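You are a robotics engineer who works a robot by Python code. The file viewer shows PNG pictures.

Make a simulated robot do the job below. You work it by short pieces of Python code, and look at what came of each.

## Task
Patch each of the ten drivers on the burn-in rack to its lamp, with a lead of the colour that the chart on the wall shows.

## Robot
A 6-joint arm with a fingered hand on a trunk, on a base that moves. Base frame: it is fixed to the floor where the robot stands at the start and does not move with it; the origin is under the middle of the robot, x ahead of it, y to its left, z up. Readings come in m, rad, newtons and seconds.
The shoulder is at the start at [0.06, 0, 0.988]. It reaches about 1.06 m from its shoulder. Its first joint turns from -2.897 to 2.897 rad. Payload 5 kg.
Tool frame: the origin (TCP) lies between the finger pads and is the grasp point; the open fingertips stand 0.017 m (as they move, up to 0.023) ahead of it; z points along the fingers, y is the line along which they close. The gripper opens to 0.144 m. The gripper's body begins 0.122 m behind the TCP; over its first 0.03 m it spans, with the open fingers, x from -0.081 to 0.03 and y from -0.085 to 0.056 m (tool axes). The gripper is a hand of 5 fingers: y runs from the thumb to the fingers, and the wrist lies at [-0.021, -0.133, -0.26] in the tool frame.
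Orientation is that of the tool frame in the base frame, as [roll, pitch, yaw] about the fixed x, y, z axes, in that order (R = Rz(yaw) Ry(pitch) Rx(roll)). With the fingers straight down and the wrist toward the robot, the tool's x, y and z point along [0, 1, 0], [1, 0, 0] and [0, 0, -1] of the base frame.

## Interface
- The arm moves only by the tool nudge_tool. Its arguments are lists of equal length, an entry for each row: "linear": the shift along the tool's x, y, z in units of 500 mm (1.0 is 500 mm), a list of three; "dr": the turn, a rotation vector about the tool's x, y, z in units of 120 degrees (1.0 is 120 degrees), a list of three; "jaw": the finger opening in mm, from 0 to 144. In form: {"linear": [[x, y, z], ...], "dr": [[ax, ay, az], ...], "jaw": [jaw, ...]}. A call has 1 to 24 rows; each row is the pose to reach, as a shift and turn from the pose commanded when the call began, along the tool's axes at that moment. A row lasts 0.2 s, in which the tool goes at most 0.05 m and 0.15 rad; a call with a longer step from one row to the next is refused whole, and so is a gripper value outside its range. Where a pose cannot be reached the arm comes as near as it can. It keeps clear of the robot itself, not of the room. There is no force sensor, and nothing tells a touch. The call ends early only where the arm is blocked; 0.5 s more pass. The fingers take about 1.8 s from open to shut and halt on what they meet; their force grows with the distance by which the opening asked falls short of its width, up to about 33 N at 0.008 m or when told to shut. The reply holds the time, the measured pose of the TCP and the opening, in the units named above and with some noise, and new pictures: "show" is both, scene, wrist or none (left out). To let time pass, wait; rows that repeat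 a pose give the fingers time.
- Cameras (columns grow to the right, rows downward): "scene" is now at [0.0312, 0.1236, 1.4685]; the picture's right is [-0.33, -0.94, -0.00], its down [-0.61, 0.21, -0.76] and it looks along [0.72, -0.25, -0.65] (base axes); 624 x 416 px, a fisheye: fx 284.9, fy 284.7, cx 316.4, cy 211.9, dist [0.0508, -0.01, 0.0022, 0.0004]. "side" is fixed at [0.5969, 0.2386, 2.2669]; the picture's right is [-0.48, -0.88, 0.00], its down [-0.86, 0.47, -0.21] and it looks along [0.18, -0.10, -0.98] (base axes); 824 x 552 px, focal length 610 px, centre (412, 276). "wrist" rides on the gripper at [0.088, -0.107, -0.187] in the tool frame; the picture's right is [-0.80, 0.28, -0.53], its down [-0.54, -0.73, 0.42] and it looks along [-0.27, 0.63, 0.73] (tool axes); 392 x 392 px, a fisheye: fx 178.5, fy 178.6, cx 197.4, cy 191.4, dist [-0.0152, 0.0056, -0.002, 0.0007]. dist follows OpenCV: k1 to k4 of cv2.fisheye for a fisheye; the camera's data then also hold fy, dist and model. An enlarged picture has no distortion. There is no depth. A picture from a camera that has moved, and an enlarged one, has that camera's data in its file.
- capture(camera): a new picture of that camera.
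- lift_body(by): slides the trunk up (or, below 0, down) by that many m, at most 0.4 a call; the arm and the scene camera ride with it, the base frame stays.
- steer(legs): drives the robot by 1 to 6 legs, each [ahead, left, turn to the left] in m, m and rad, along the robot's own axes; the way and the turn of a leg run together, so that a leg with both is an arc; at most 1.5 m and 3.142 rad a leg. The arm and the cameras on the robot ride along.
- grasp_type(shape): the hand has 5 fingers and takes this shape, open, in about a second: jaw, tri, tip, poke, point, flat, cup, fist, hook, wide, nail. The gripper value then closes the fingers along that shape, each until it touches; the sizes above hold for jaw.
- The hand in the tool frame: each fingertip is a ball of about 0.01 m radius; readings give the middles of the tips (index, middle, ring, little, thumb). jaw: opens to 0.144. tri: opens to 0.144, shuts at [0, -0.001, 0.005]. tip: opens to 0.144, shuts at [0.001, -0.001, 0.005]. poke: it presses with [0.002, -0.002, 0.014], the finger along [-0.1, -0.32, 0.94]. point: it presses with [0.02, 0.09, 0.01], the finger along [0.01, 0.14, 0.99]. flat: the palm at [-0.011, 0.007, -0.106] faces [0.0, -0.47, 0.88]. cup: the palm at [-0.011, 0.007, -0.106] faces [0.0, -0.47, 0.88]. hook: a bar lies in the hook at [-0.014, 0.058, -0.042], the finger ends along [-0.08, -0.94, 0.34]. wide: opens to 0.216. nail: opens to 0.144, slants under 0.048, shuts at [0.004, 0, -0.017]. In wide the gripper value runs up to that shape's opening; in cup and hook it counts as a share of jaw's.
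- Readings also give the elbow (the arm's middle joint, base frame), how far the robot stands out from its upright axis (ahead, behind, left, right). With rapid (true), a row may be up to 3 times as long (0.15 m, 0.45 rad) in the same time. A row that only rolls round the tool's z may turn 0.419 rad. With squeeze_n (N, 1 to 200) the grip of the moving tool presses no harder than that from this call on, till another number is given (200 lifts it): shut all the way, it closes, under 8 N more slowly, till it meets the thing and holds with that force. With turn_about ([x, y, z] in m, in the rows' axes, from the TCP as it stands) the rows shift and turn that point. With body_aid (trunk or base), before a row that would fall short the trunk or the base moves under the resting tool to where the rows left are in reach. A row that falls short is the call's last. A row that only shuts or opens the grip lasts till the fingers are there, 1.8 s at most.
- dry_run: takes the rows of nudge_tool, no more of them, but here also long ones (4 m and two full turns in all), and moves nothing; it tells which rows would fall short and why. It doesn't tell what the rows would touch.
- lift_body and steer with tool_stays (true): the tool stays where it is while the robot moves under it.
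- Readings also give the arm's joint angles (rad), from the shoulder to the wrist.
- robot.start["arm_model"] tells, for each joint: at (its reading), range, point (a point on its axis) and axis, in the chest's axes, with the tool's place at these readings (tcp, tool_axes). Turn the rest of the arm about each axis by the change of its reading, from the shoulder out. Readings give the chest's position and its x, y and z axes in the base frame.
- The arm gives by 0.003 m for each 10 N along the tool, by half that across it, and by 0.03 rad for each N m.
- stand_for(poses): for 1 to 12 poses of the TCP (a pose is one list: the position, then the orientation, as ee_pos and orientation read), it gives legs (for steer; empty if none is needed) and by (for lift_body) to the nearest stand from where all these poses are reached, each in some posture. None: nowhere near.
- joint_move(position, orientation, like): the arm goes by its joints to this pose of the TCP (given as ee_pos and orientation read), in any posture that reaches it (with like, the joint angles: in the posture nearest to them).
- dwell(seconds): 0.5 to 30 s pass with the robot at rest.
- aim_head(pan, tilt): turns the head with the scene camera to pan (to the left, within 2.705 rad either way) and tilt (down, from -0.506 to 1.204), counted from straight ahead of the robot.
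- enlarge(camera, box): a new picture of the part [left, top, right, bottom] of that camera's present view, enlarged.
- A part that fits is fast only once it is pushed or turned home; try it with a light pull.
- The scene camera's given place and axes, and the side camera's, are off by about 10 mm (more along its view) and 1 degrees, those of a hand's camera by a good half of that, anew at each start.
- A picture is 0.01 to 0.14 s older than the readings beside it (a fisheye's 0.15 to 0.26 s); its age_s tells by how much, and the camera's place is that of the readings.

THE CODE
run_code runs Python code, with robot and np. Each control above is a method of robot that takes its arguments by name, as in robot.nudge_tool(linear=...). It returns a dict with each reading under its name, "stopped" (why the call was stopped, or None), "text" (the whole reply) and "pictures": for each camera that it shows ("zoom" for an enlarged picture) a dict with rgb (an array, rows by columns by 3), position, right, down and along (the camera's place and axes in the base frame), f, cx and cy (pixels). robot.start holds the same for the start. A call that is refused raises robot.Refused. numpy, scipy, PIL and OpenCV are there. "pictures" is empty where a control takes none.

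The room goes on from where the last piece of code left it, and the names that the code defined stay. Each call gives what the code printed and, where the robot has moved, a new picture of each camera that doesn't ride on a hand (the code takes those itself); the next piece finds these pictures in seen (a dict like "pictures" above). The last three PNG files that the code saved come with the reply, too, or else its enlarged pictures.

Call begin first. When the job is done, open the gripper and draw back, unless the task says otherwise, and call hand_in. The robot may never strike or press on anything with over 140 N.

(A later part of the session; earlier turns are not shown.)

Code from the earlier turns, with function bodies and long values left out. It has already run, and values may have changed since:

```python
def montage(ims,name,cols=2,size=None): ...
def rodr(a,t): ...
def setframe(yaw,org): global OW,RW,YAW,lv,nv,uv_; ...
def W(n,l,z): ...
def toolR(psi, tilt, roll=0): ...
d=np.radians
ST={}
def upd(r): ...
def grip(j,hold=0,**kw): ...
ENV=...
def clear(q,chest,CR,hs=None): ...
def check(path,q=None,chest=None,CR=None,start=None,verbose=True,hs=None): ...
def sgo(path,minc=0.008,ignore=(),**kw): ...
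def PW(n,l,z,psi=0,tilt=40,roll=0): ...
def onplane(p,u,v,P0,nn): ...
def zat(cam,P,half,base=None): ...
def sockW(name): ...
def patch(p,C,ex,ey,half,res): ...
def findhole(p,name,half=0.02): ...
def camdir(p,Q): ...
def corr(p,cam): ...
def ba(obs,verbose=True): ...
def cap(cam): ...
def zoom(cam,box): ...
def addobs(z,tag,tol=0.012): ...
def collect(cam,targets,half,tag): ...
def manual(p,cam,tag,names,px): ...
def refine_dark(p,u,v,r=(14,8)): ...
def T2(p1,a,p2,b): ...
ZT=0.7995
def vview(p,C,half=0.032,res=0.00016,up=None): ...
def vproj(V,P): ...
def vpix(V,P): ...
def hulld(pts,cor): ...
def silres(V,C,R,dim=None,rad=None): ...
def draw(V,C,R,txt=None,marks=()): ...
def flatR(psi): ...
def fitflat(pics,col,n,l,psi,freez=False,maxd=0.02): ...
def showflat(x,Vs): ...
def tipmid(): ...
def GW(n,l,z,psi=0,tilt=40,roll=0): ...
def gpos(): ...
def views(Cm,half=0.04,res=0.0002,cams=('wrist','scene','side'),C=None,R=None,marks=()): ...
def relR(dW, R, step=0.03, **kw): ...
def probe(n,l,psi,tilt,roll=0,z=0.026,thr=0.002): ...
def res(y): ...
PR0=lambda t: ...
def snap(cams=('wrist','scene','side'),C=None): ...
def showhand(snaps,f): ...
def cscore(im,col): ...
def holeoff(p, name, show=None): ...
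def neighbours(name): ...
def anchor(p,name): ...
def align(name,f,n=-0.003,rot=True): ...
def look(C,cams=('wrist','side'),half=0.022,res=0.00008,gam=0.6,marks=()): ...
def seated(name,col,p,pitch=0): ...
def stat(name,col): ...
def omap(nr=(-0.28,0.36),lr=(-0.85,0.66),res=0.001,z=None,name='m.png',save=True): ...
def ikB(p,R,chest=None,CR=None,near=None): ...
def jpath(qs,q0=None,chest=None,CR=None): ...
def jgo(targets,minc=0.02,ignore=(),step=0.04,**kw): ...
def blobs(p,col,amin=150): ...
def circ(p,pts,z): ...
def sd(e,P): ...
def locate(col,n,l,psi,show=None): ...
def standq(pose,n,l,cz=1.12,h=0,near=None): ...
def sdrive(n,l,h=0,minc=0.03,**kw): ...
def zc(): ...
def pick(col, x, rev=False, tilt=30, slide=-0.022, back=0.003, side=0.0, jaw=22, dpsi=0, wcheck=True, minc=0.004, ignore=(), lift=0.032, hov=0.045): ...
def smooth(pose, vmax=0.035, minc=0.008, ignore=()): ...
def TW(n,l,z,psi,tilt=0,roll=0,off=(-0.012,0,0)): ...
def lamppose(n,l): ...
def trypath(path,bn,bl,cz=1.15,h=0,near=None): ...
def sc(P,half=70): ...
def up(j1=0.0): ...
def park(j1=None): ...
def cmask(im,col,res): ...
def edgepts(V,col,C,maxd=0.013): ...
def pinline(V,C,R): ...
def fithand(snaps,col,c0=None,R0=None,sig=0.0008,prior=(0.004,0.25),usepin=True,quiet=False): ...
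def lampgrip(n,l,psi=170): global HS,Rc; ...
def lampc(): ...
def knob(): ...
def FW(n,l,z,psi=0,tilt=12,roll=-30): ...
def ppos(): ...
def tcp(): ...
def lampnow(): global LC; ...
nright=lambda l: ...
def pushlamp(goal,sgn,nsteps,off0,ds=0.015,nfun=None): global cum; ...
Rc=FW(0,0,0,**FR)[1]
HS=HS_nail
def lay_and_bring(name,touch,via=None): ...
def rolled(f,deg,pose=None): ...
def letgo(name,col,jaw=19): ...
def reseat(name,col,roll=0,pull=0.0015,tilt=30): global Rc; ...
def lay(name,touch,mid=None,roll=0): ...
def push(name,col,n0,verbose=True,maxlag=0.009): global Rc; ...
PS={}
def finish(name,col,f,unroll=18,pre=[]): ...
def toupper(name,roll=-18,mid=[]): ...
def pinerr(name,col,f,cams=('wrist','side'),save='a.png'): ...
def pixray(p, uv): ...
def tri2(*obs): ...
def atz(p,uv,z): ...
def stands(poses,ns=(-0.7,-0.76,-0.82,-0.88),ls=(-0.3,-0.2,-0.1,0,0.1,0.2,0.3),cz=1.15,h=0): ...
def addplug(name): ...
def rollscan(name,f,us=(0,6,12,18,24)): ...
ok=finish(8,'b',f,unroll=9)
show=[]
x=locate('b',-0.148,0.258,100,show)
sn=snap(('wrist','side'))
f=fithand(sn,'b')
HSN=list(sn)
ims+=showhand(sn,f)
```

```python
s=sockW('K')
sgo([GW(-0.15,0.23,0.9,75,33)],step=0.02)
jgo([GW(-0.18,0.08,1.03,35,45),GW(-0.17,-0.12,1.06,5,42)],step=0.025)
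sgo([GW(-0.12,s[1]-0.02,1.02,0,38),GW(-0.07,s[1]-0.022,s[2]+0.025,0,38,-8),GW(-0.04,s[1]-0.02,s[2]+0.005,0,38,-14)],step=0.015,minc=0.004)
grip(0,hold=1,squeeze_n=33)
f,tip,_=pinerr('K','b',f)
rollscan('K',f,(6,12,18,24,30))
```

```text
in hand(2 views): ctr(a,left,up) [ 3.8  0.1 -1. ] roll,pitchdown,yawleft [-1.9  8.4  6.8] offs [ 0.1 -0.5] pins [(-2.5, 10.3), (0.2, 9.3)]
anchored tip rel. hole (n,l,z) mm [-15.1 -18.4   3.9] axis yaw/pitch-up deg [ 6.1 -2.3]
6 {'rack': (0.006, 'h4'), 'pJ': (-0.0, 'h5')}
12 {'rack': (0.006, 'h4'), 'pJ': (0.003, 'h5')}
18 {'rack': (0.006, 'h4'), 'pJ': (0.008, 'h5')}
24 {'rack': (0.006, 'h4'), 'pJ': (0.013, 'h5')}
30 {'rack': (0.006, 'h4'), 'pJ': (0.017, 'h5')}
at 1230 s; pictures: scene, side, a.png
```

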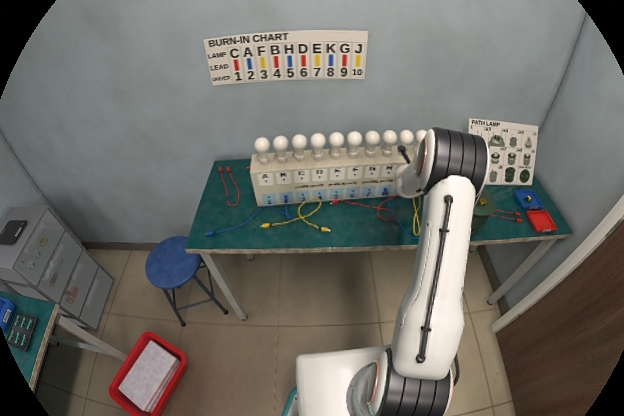

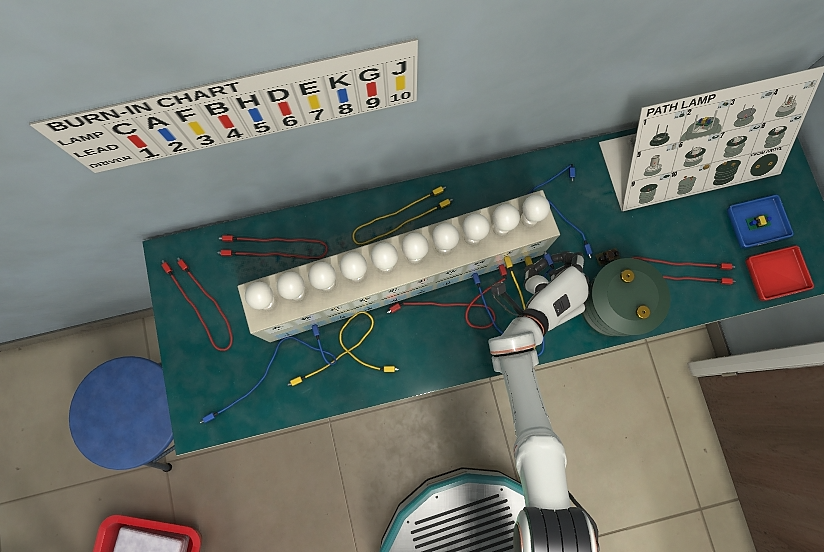

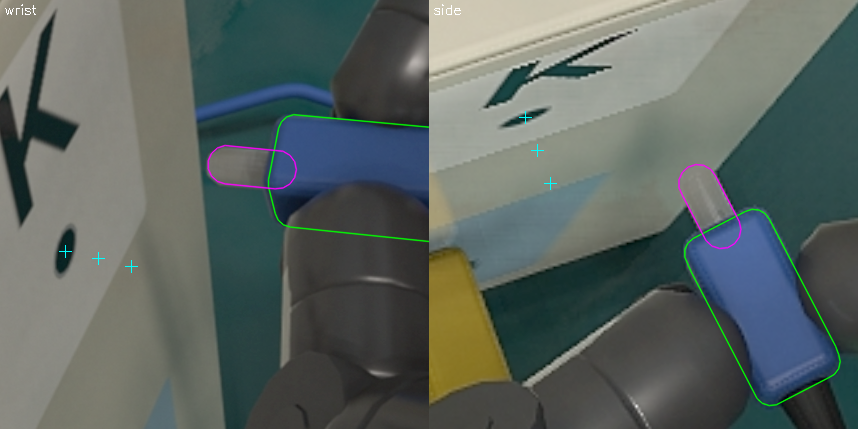

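```python
sgo([rolled(f,20,align('K',f,n=-0.007))],step=0.006,minc=0.002)
f1=f
f2,tip,_=pinerr('K','b',f)
```

```text
in hand(2 views): ctr(a,left,up) [2.6 3.5 3.2] roll,pitchdown,yawleft [-2.4  8.1  6.8] offs [-0.2  0.1] pins [(0.3, 2.0), (0.1, 9.8)]
anchored tip rel. hole (n,l,z) mm [-7.6  1.3  4. ] axis yaw/pitch-up deg [-0.2  0.3]
at 1231 s; pictures: scene, side, a.png
```

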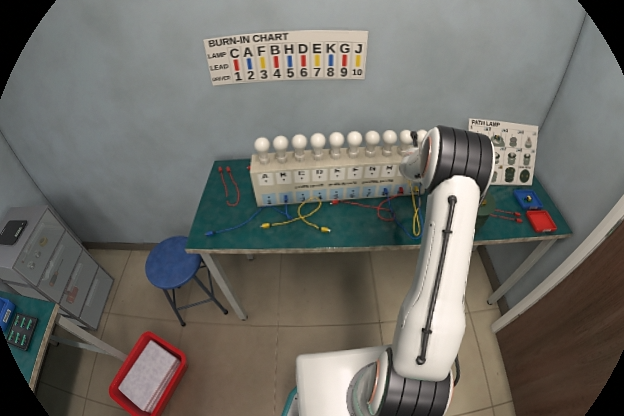

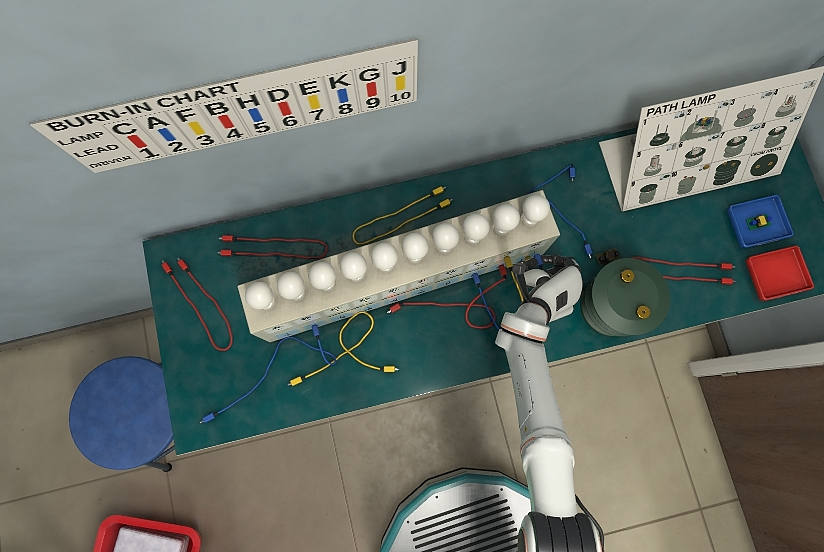

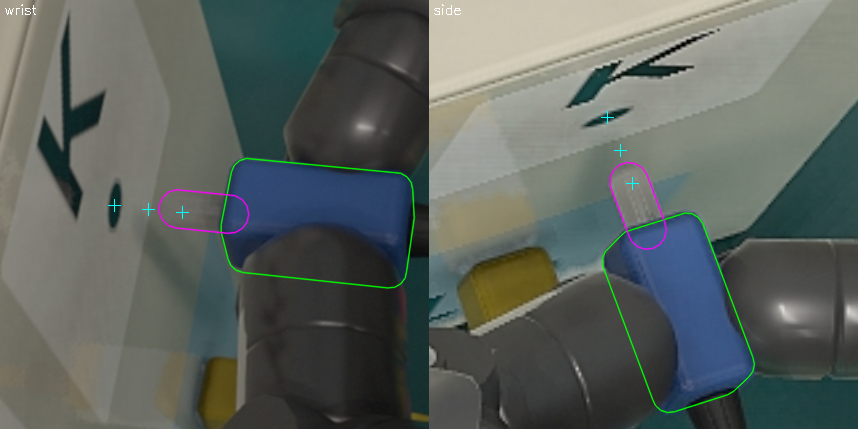

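```python
f=f1
ok=finish('K','b',f,unroll=0);print(ok)
```

```text
K cmd/lag/depth/yaw: 4.0/1.7/1.8/-4 6.5/2.1/3.0/-3 9.0/1.3/4.7/1 11.5/4.0/5.3/1 14.0/2.9/8.1/1 16.5/4.4/9.4/1 19.0/7.4/9.7/1 20.8/7.8/9.8/1 12.0/1.1/9.8/0 
K after release [ 9.7 -0.3 -3.   0.1]
True
at 1244 s; pictures: scene, side, b.png
```

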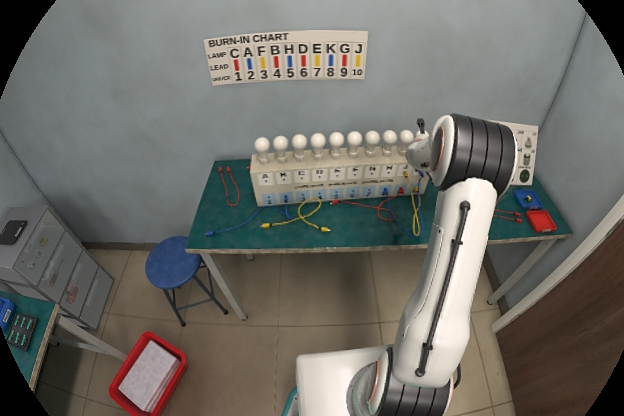

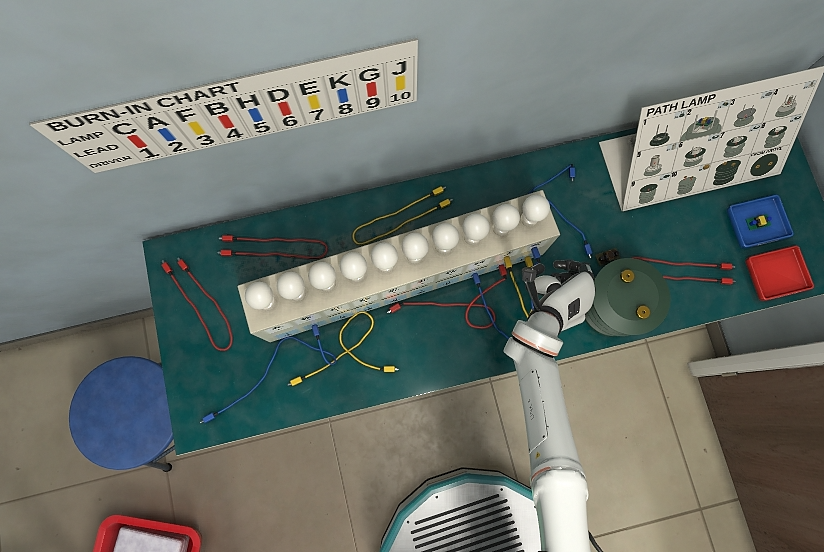

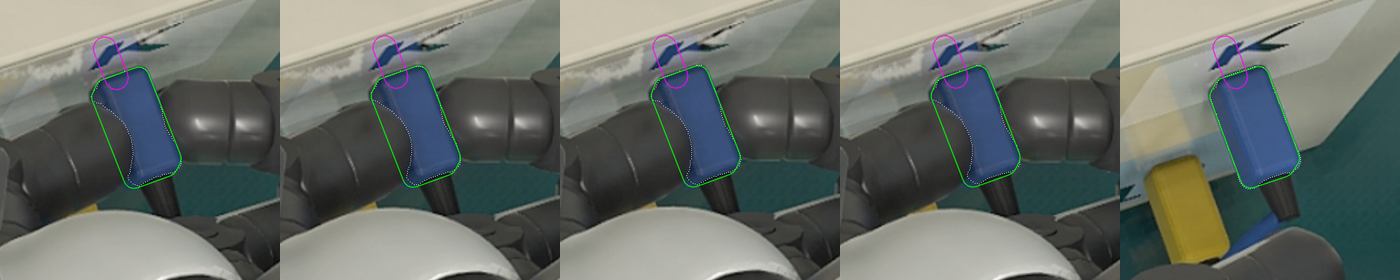

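```python
addplug('K')
sgo([GW(-0.11,-0.27,1.08,0,40)])
park(1.1)
o=omap((-0.28,0.12),(-0.42,0.62),0.0007)
```

```text
at 1251 s; pictures: scene, side, m.png
```

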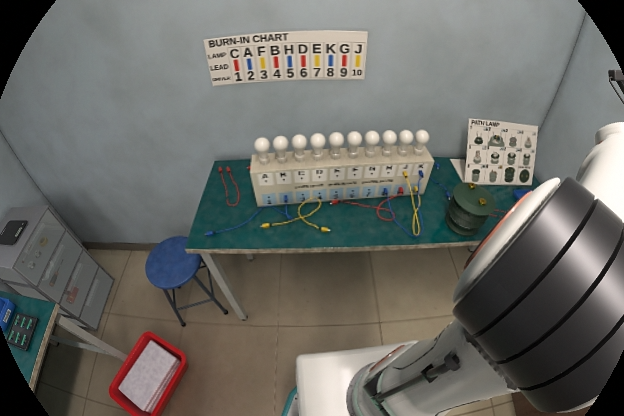

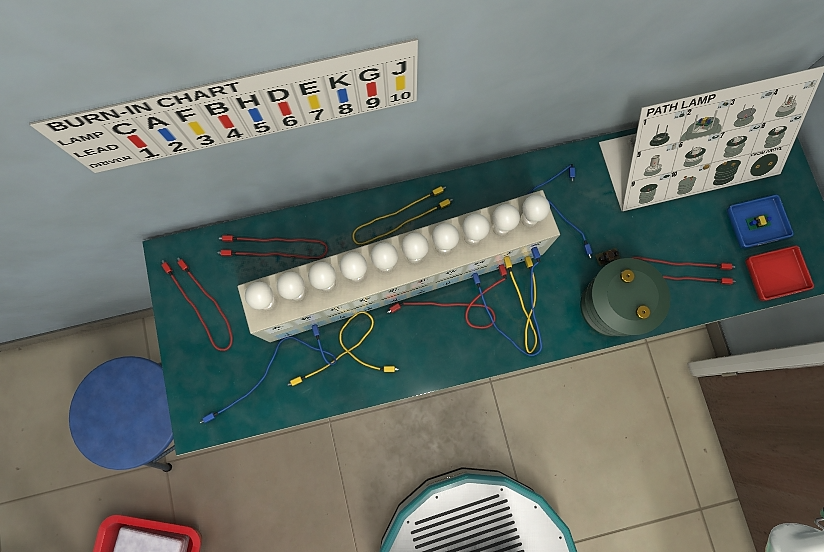

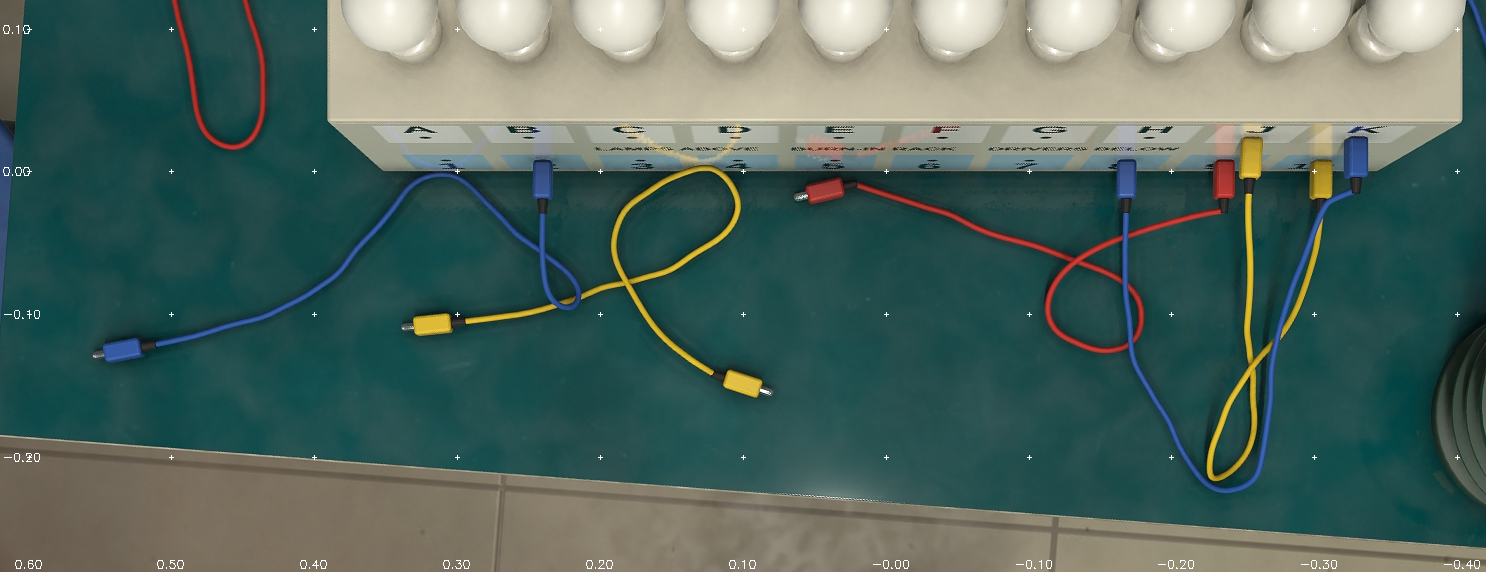

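```python
show=[];x=locate('y',-0.107,0.316,93,show);print(x)
up(0.2)
def grab(col,x,via=True,**kw):
    global f,HSN
    psi=x[3]+kw.get('dpsi',0);a=np.array([np.cos(d(psi)),np.sin(d(psi))]);h=np.array(x[:2])-0.03*a
    pre=[GW(min(h[0]-0.03,-0.15),h[1]-0.03,1.08,psi/2,50)] if via else []
    jgo(pre+[GW(min(h[0],-0.11) if via else h[0],h[1],0.97,psi,35)])
    k=dict(tilt=30,slide=0,back=0.0045);k.update(kw)
    ims=pick(col,x,**k)
    sn=snap(('wrist','side'));f=fithand(sn,col);HSN=list(sn);ims+=showhand(sn,f)
    montage(ims,'a.png',cols=3)
grab('y',x)
```

```text
[-0.1071  0.3171  0.806  96.0495  0.2175]
wrist-side diff mm [2.1 1.3] -0.1 res 0.11
land 0.0138 down 0.0122 xy err [-1.1  0.3] rot [-0.002  0.    -0.002]
gap 0.0122 0.0063
in hand(2 views): ctr(a,left,up) [ 2.8  0.7 -1.1] roll,pitchdown,yawleft [-6.2 -4.9  6.7] offs [ 0.1 -0.8] pins [(0.3, 4.9), (0.0, 7.3)]
at 1273 s; pictures: scene, side, a.png
```

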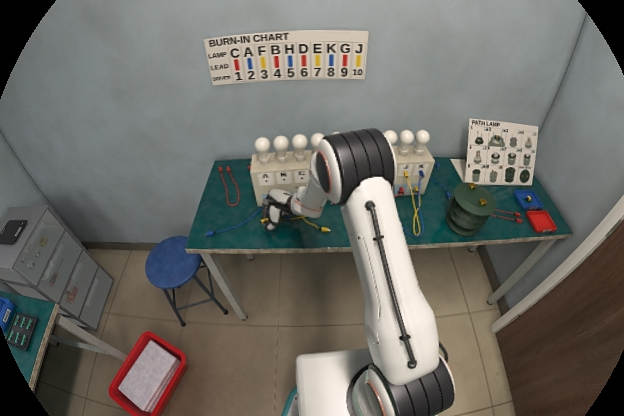

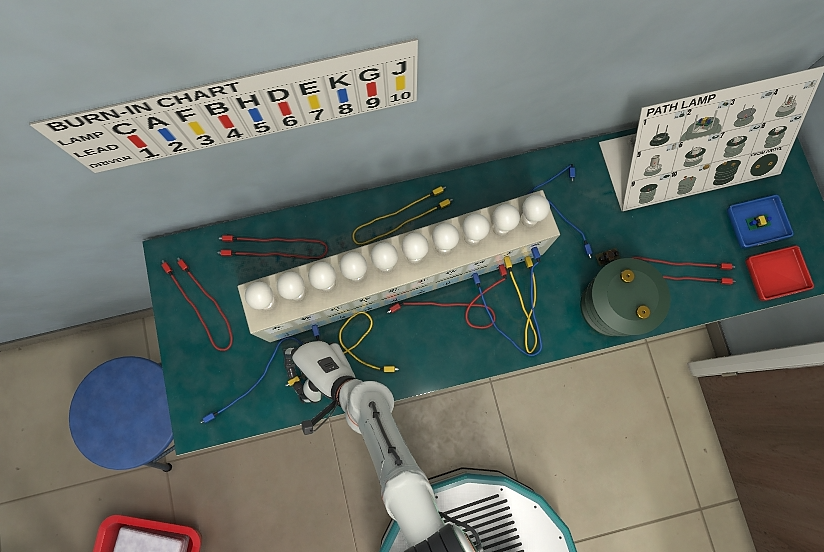

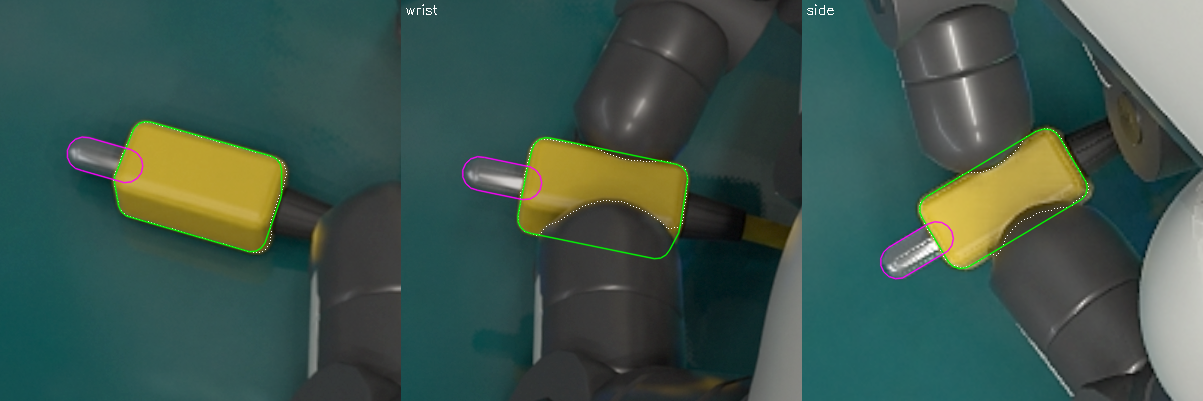

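```python
sgo([GW(-0.19,0.28,0.84,96,30),GW(-0.21,0.18,0.88,90,33)],step=0.015)
jgo([GW(-0.19,0.12,1.04,50,48),GW(-0.14,0.1,1.18,0,55)],step=0.02)
sgo([GW(-0.12,0.1,1.3,0,58)],step=0.015);smooth(GW(-0.12,0.1,1.39,0,60));upd(robot.dwell(seconds=1))
print(ST['gap'])
```

```text
0.0056
at 1292 s; pictures: scene, side
```

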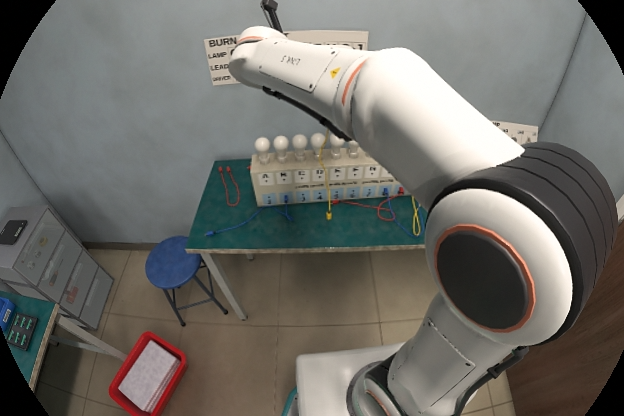

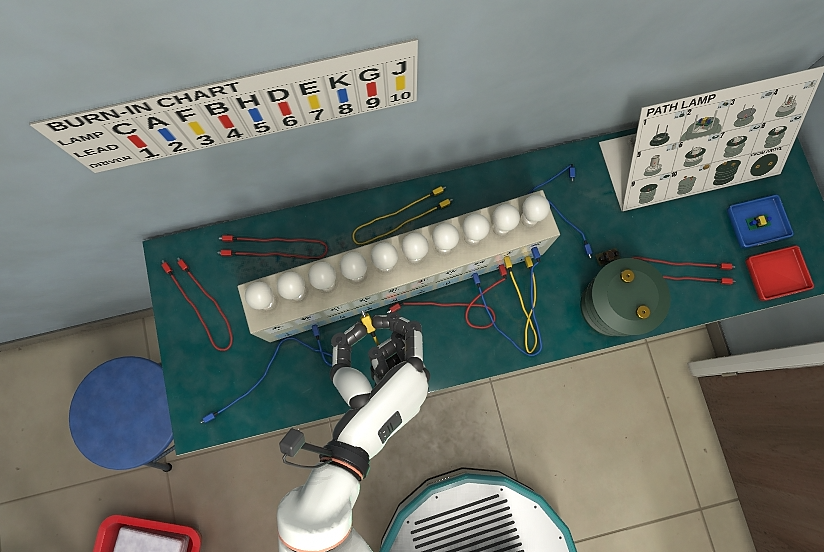

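```python
lay(7,(-0.176,0.34),roll=-16)
grip(0,hold=1,squeeze_n=33)
f,tip,_=pinerr(7,'y',f)
rollscan(7,f,(0,6,12,18))
```

```text
in hand(2 views): ctr(a,left,up) [ 4.2  0.4 -3.3] roll,pitchdown,yawleft [-5.9 -4.6  6.6] offs [0. 0.] pins [(0.1, 6.0), (-0.3, 6.0)]
anchored tip rel. hole (n,l,z) mm [-10.8   7.6  -2.7] axis yaw/pitch-up deg [8.2 2.2]
0 {'rack': (0.002, 'h5'), 'bulbs': (-0.0, 'h25')}
6 {'rack': (0.002, 'h5'), 'bulbs': (-0.0, 'h25'), 'p8': (0.019, 'h1')}
12 {'rack': (0.002, 'h5'), 'bulbs': (-0.0, 'h25'), 'p8': (0.014, 'h1')}
18 {'rack': (0.002, 'h5'), 'bulbs': (-0.0, 'h25'), 'p8': (0.01, 'h1')}
at 1312 s; pictures: scene, side, a.png
```

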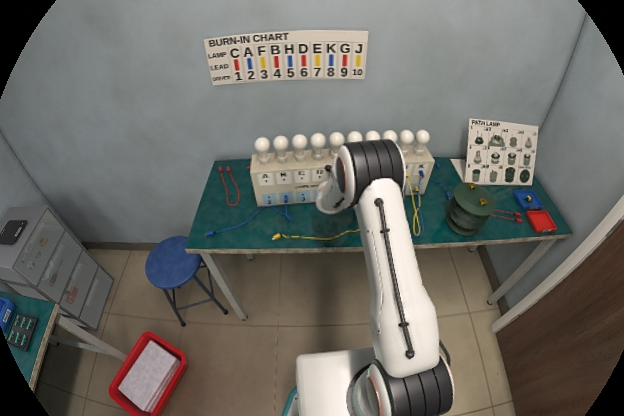

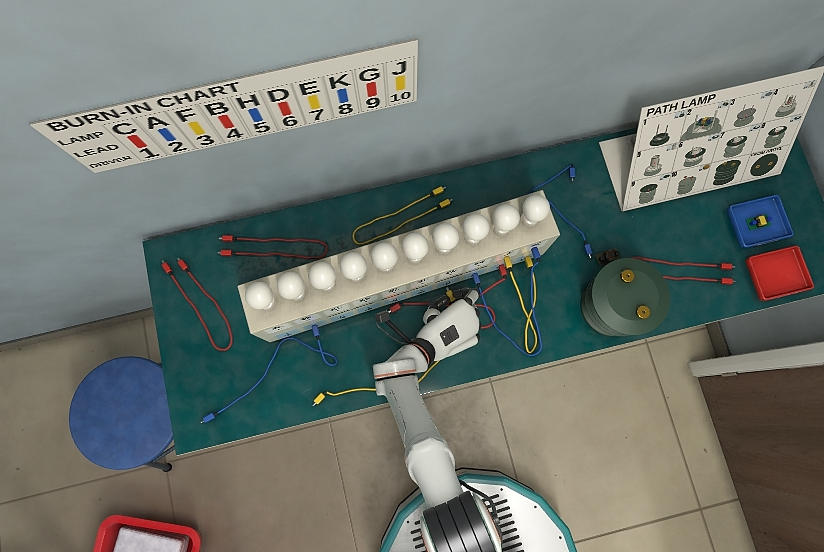

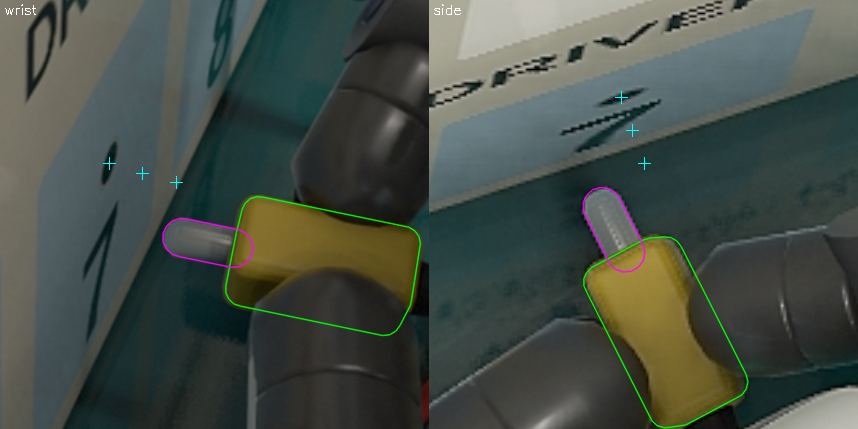

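```python
def aligned(name,f,n,u=0,ky=0,kp=0):
    p,R=rolled(f,u,align(name,f,n=n));T=W(*sockW(name))+nv*n
    dR=rodr(np.array([0,0,1.]),d(ky))@rodr(lv,d(-kp))
    return (T+dR@(p-T),dR@R)
def scan(name,f,opts):
    for o in opts:
        q=ikB(*aligned(name,f,0.010,*o),near=ST['q'])
        print(o,{k:v for k,v in clear(q,ST['chest'],ST['CR']).items() if v[0]<0.02})
def finish2(name,col,f,u=12,ky=0,kp=0):
    sgo([aligned(name,f,-0.007,u,ky,kp)],step=0.006,minc=0.001)
    sgo([aligned(name,f,-0.003,u,ky,kp)],step=0.004,minc=0.001)
    ok,ims=push(name,col,-0.003)
    if ok: ims.append(letgo(name,col));addplug(name)
    montage(ims[-5:],'b.png',cols=5,size=280);return ok
scan(7,f,[(8,0,0),(8,2,0),(8,0,2.5),(8,2,2.5)])
print(HS[25] if not isinstance(HS,tuple) else (HS[0][25],HS[1][25]))
```

```text
(8, 0, 0) {'rack': (0.002, 'h5'), 'bulbs': (-0.0, 'h25'), 'p8': (0.017, 'h1')}
(8, 2, 0) {'rack': (0.004, 'h5'), 'bulbs': (0.005, 'h25'), 'p8': (0.016, 'h1')}
(8, 0, 2.5) {'rack': (0.003, 'h5'), 'bulbs': (0.008, 'h25'), 'p8': (0.016, 'h1')}
(8, 2, 2.5) {'rack': (0.005, 'h5'), 'bulbs': (0.013, 'h25'), 'p8': (0.015, 'h1')}
[ 0.093 -0.118 -0.2    0.028]
at 1312 s; pictures: none, as the robot has not moved
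```

```python
ok=finish2(7,'y',f,8,2,2.5);print(ok)
```

```text
7 cmd/lag/depth/yaw: 4.0/1.8/2.4/3 6.5/2.2/3.7/1 9.0/3.5/4.2/0 11.5/5.5/5.2/1 14.0/5.3/6.7/1 16.5/6.0/9.0/0 19.0/7.6/9.2/1 21.5/8.6/9.2/1 24.0/9.1/9.2/1 too stiff
False
at 1321 s; pictures: scene, side, b.png
```

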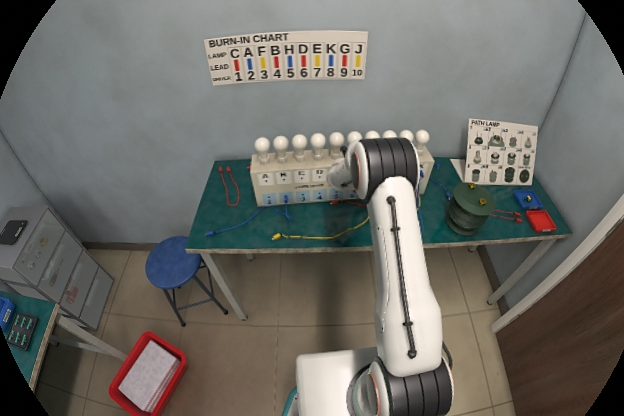

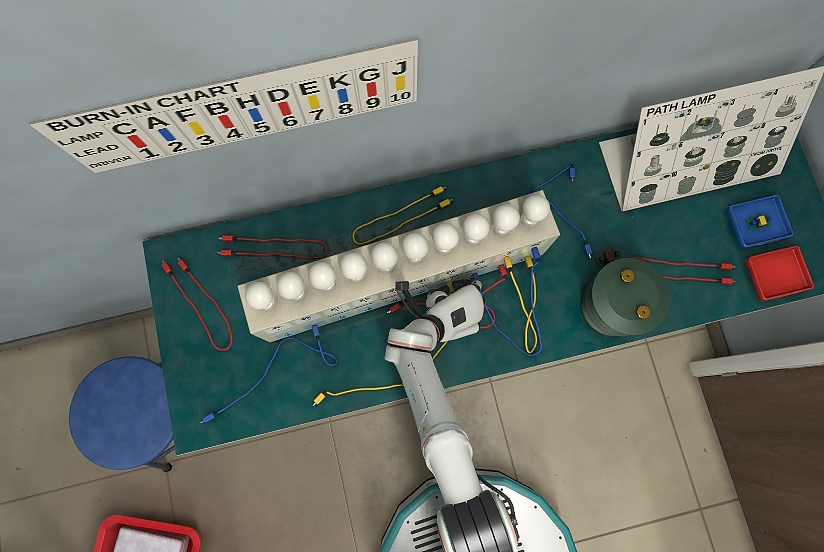

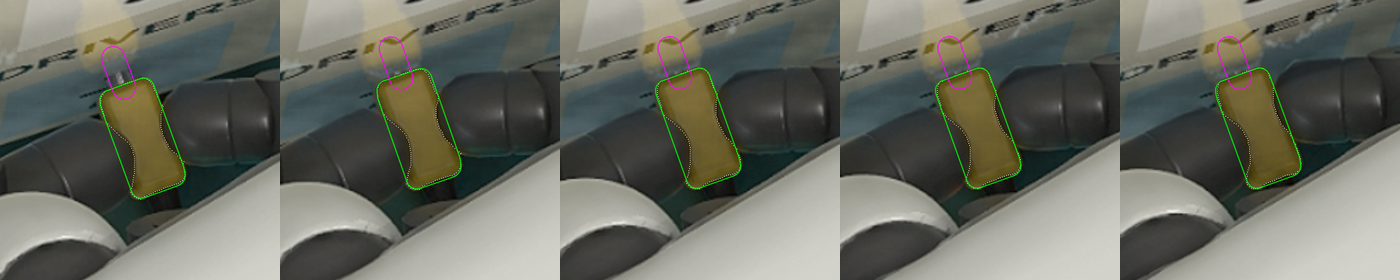

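```python
relR([-0.0100,-0.3*PS['cum'][1],0],Rc,step=0.002)
print(seated(7,'y',zat('side',W(*sockW(7)),40))[0])
im=letgo(7,'y');addplug(7)
ims=[im]+look(W(*sockW(7))-nv*0.008,cams=('wrist',),half=0.02,res=0.0001)+look(W(*sockW(8))-nv*0.008,cams=('wrist',),half=0.02,res=0.0001)
for nm,c in ((8,'b'),(9,'r'),(10,'y'),('J','y'),('K','b'),(2,'b')): print(nm,seated(nm,c,zat('side',W(*sockW(nm)),40))[0])
montage(ims,'a.png',cols=3)
```

```text
[ 9.4  0.9 -7.  -0.3]
7 after release [ 9.3 -0.9 -4.5 -0.1]
8 [ 9.9 -0.8 -9.3  0.2]
9 [ 9.5 -0.3 -4.   0.2]
10 [ 9.5 -0.9 -2.1  0.1]
J [  9.5  -3.1 -11.3   0.2]
K [ 9.7 -0.2 -3.   0.1]
2 [ 9.2 -0.8  6.1  0.3]
at 1326 s; pictures: scene, side, a.png
```

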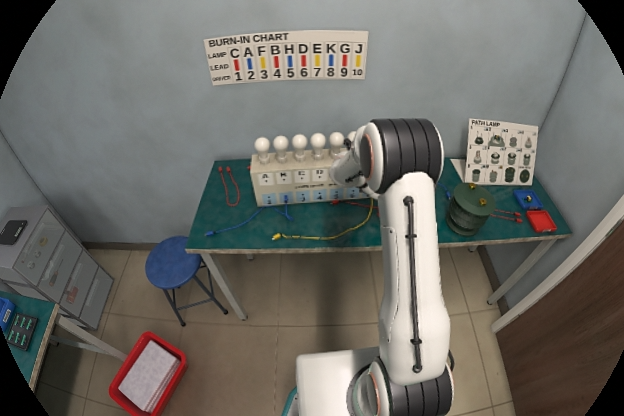

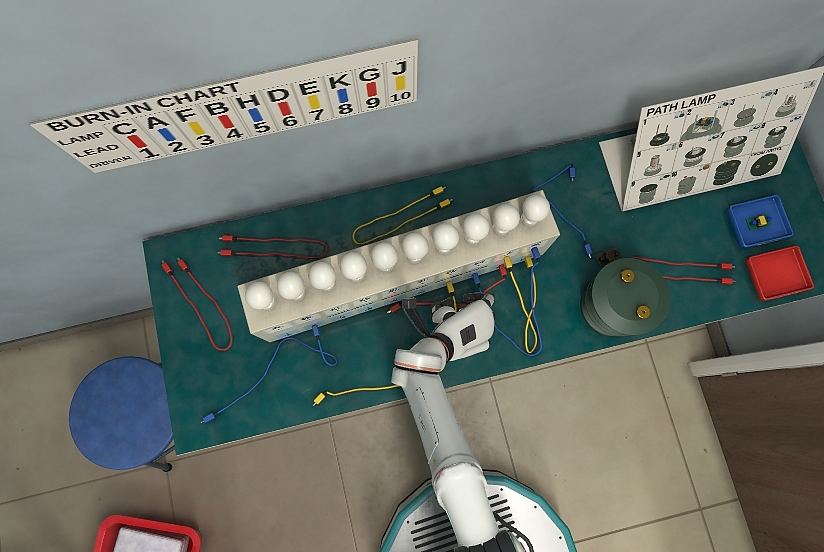

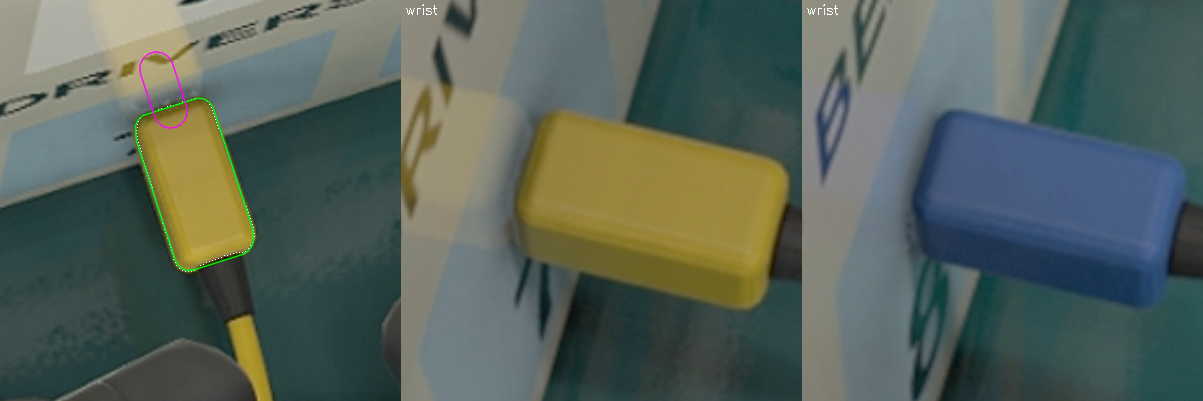

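```python
e7=ENV.pop('p7')
im=reseat(7,'y',roll=-5,tilt=31)
addplug(7)
montage([im],'a.png',cols=1)
```

```text
lag 4.2 [ 9.4 -2.2 -2.9 -0.5]
lag 7.3 [ 9.4 -1.8 -4.1 -0.5]
lag 8.3 [ 9.5 -1.5 -3.8 -0.5]
lag -0.1 [ 9.9 -1.5 -3.5 -0.5]
lag -1.9 [ 9.9 -1.1 -6.1 -0.3]
lag -0.2 [10.  -1.4 -3.4 -0.5]
7 after release [ 9.7 -0.5 -6.5 -0.1]
at 1339 s; pictures: scene, side, a.png
```

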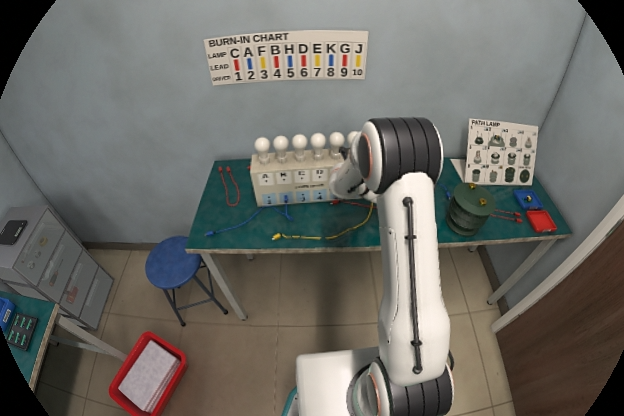

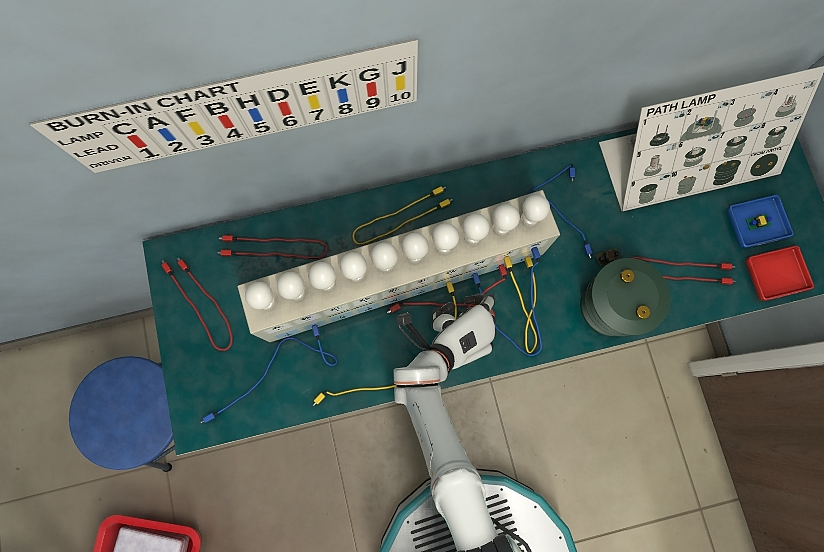

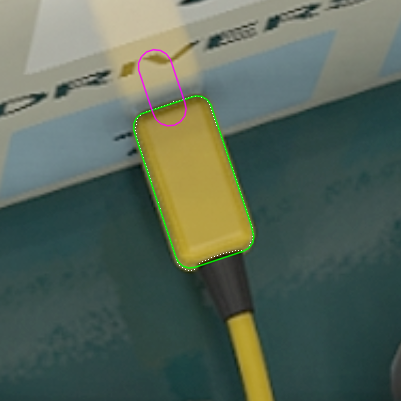

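```python
x=locate('r',-0.014,0.043,100);print(x)
sgo([GW(-0.1,-0.03,0.95,0,35)])
grip(0,squeeze_n=8)
P=[GW(-0.03,x[1],0.87,8,34),GW(x[0]-0.001,x[1],ZT+0.035,8,34)]
check(P+[GW(x[0]-0.001,x[1],ZT+0.023,8,34)])
sgo(P,step=0.015,minc=0.002)
Rc=toolR(d(8),d(34))
ims=look(W(*x[:3]),half=0.04,res=0.0002)
for k in range(4):
    relR([0,0,-0.003],Rc);print(round(zc(),4))
    if zc()<0.0245: break
ims+=look(W(*x[:3]),half=0.04,res=0.0002)
montage(ims,'a.png',cols=4)
```

```text
[ -0.0136   0.0428   0.806  103.1956   0.2546]
ik True jump 0.06 lim [2.65 1.11 0.61 0.93 2.02 2.81] j6 -0.79 {'table': (0.012, 'h0'), 'rack': (0.001, 'h0')}
ik True jump 0.06 lim [2.65 1.14 0.61 0.93 2.02 2.83] j6 -0.79 {'table': (0.024, 'h0'), 'rack': (0.001, 'h0')}
Traceback (most recent call last):
  File "code143", line 6, in <module>
    sgo(P,step=0.015,minc=0.002)
    ~~~^^^^^^^^^^^^^^^^^^^^^^^^^
  File "code13", line 48, in sgo
    check(path);raise RuntimeError('unsafe path %s'%bad)
                ^^^^^^^^^^^^^^^^^^^^^^^^^^^^^^^^^^^^^^^^
RuntimeError: unsafe path {'rack': (0.001, 'h0')}
at 1342 s; pictures: scene, side, 1744_zoom.png
```

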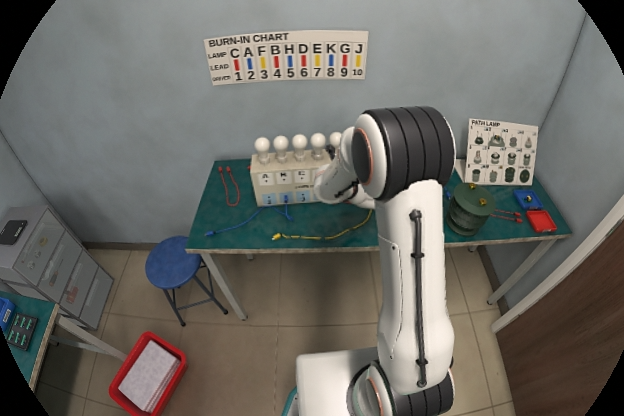

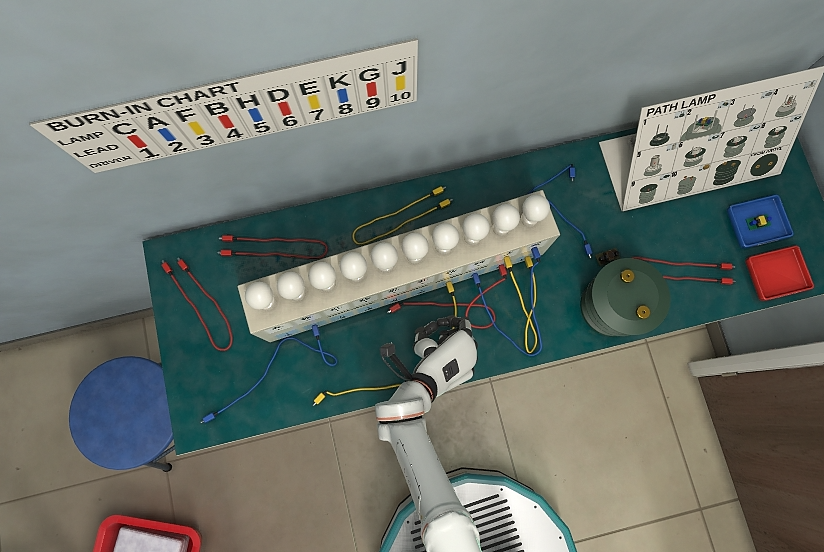

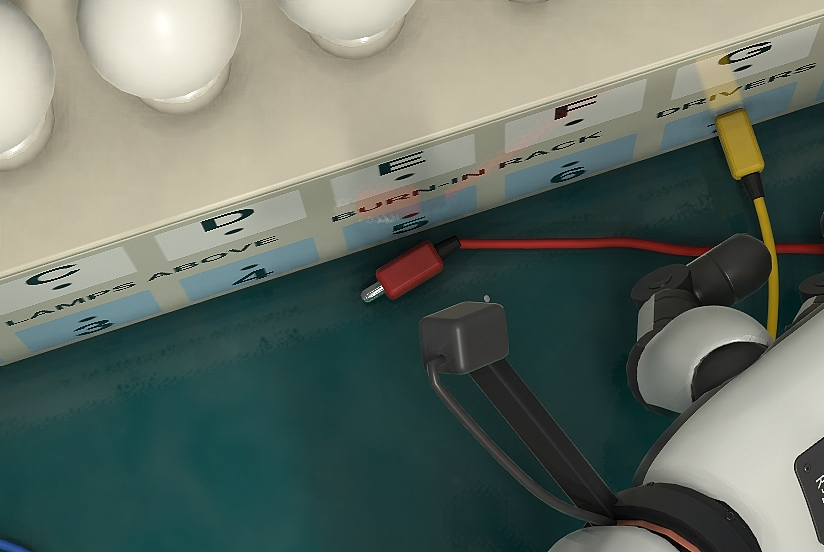

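```python
P=[GW(-0.03,x[1],0.87,2,34),GW(x[0]-0.0005,x[1],ZT+0.035,2,34)]
check(P)
sgo(P,step=0.015,minc=0.001)
Rc=toolR(d(2),d(34))
ims=look(W(*x[:3]),half=0.04,res=0.0002);zs=zc();cum=0
for k in range(5):
    relR([0,0,-0.003],Rc);cum+=0.003;print(round(zc(),4),'lag',round(zc()-(zs-cum),4))
    if zc()-(zs-cum)>0.0013 or zc()<0.023: break
ims+=look(W(*x[:3]),half=0.04,res=0.0002)
montage(ims,'a.png',cols=4)
```

```text
ik True jump 0.07 lim [2.63 1.11 0.61 0.83 1.97 2.83] j6 -0.84 {'table': (0.024, 'h0'), 'rack': (0.002, 'h0')}
0.0326 lag 0.0004
0.0291 lag -0.0001
0.0258 lag -0.0004
0.0252 lag 0.0021
at 1347 s; pictures: scene, side, a.png
```

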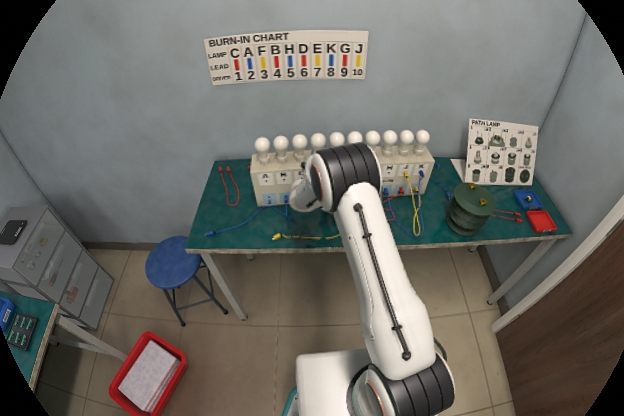

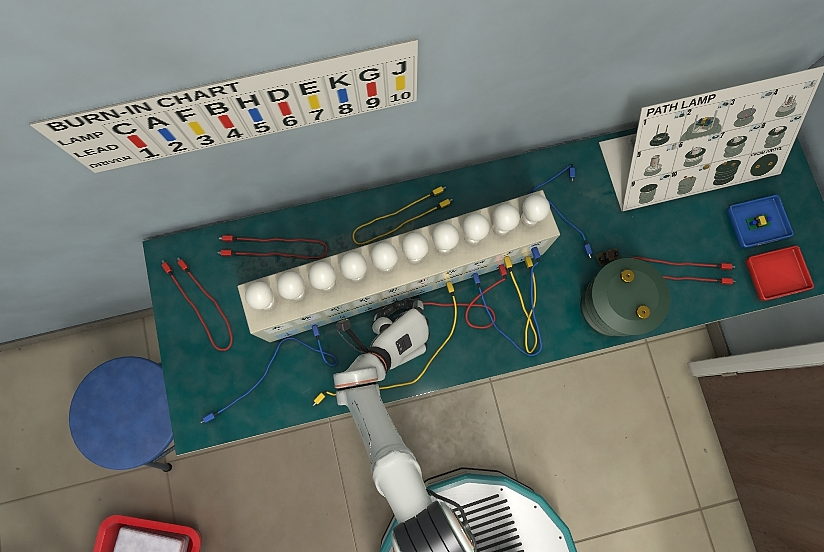

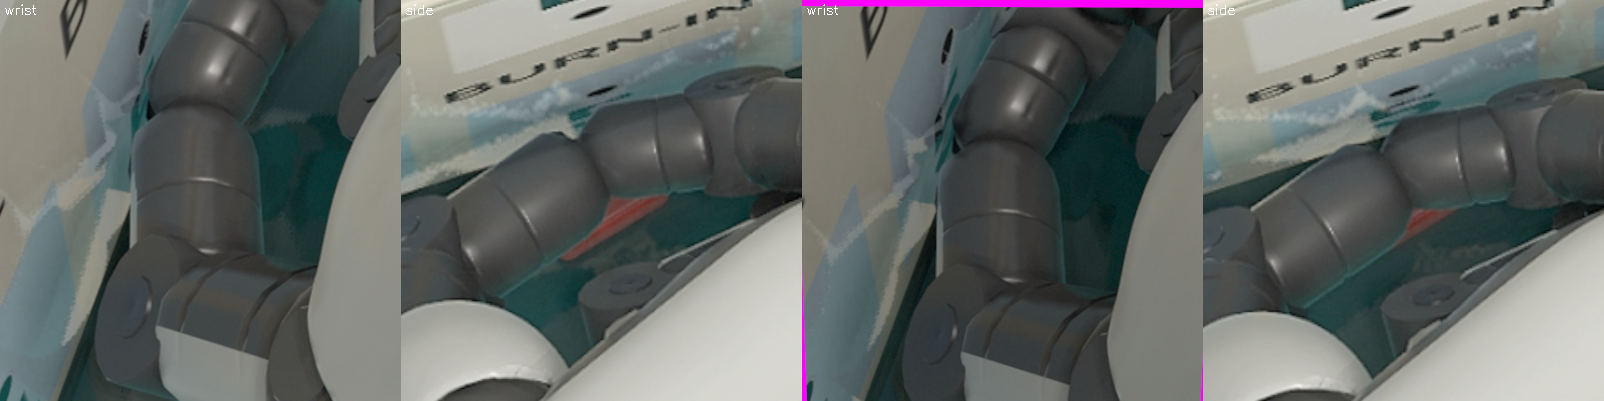

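```python
relR([-0.03,0,0],Rc,step=0.004);print(zc())
relR([-0.062,0,0],Rc,step=0.006);print(zc())
relR([0,0,0.03],Rc,step=0.01)
sgo([GW(-0.17,-0.05,1.0,10,38)])
o=omap((-0.24,0.05),(-0.3,0.4),0.0006)
```

```text
0.02436321326150359
0.022834999987017546
at 1354 s; pictures: scene, side, m.png
```

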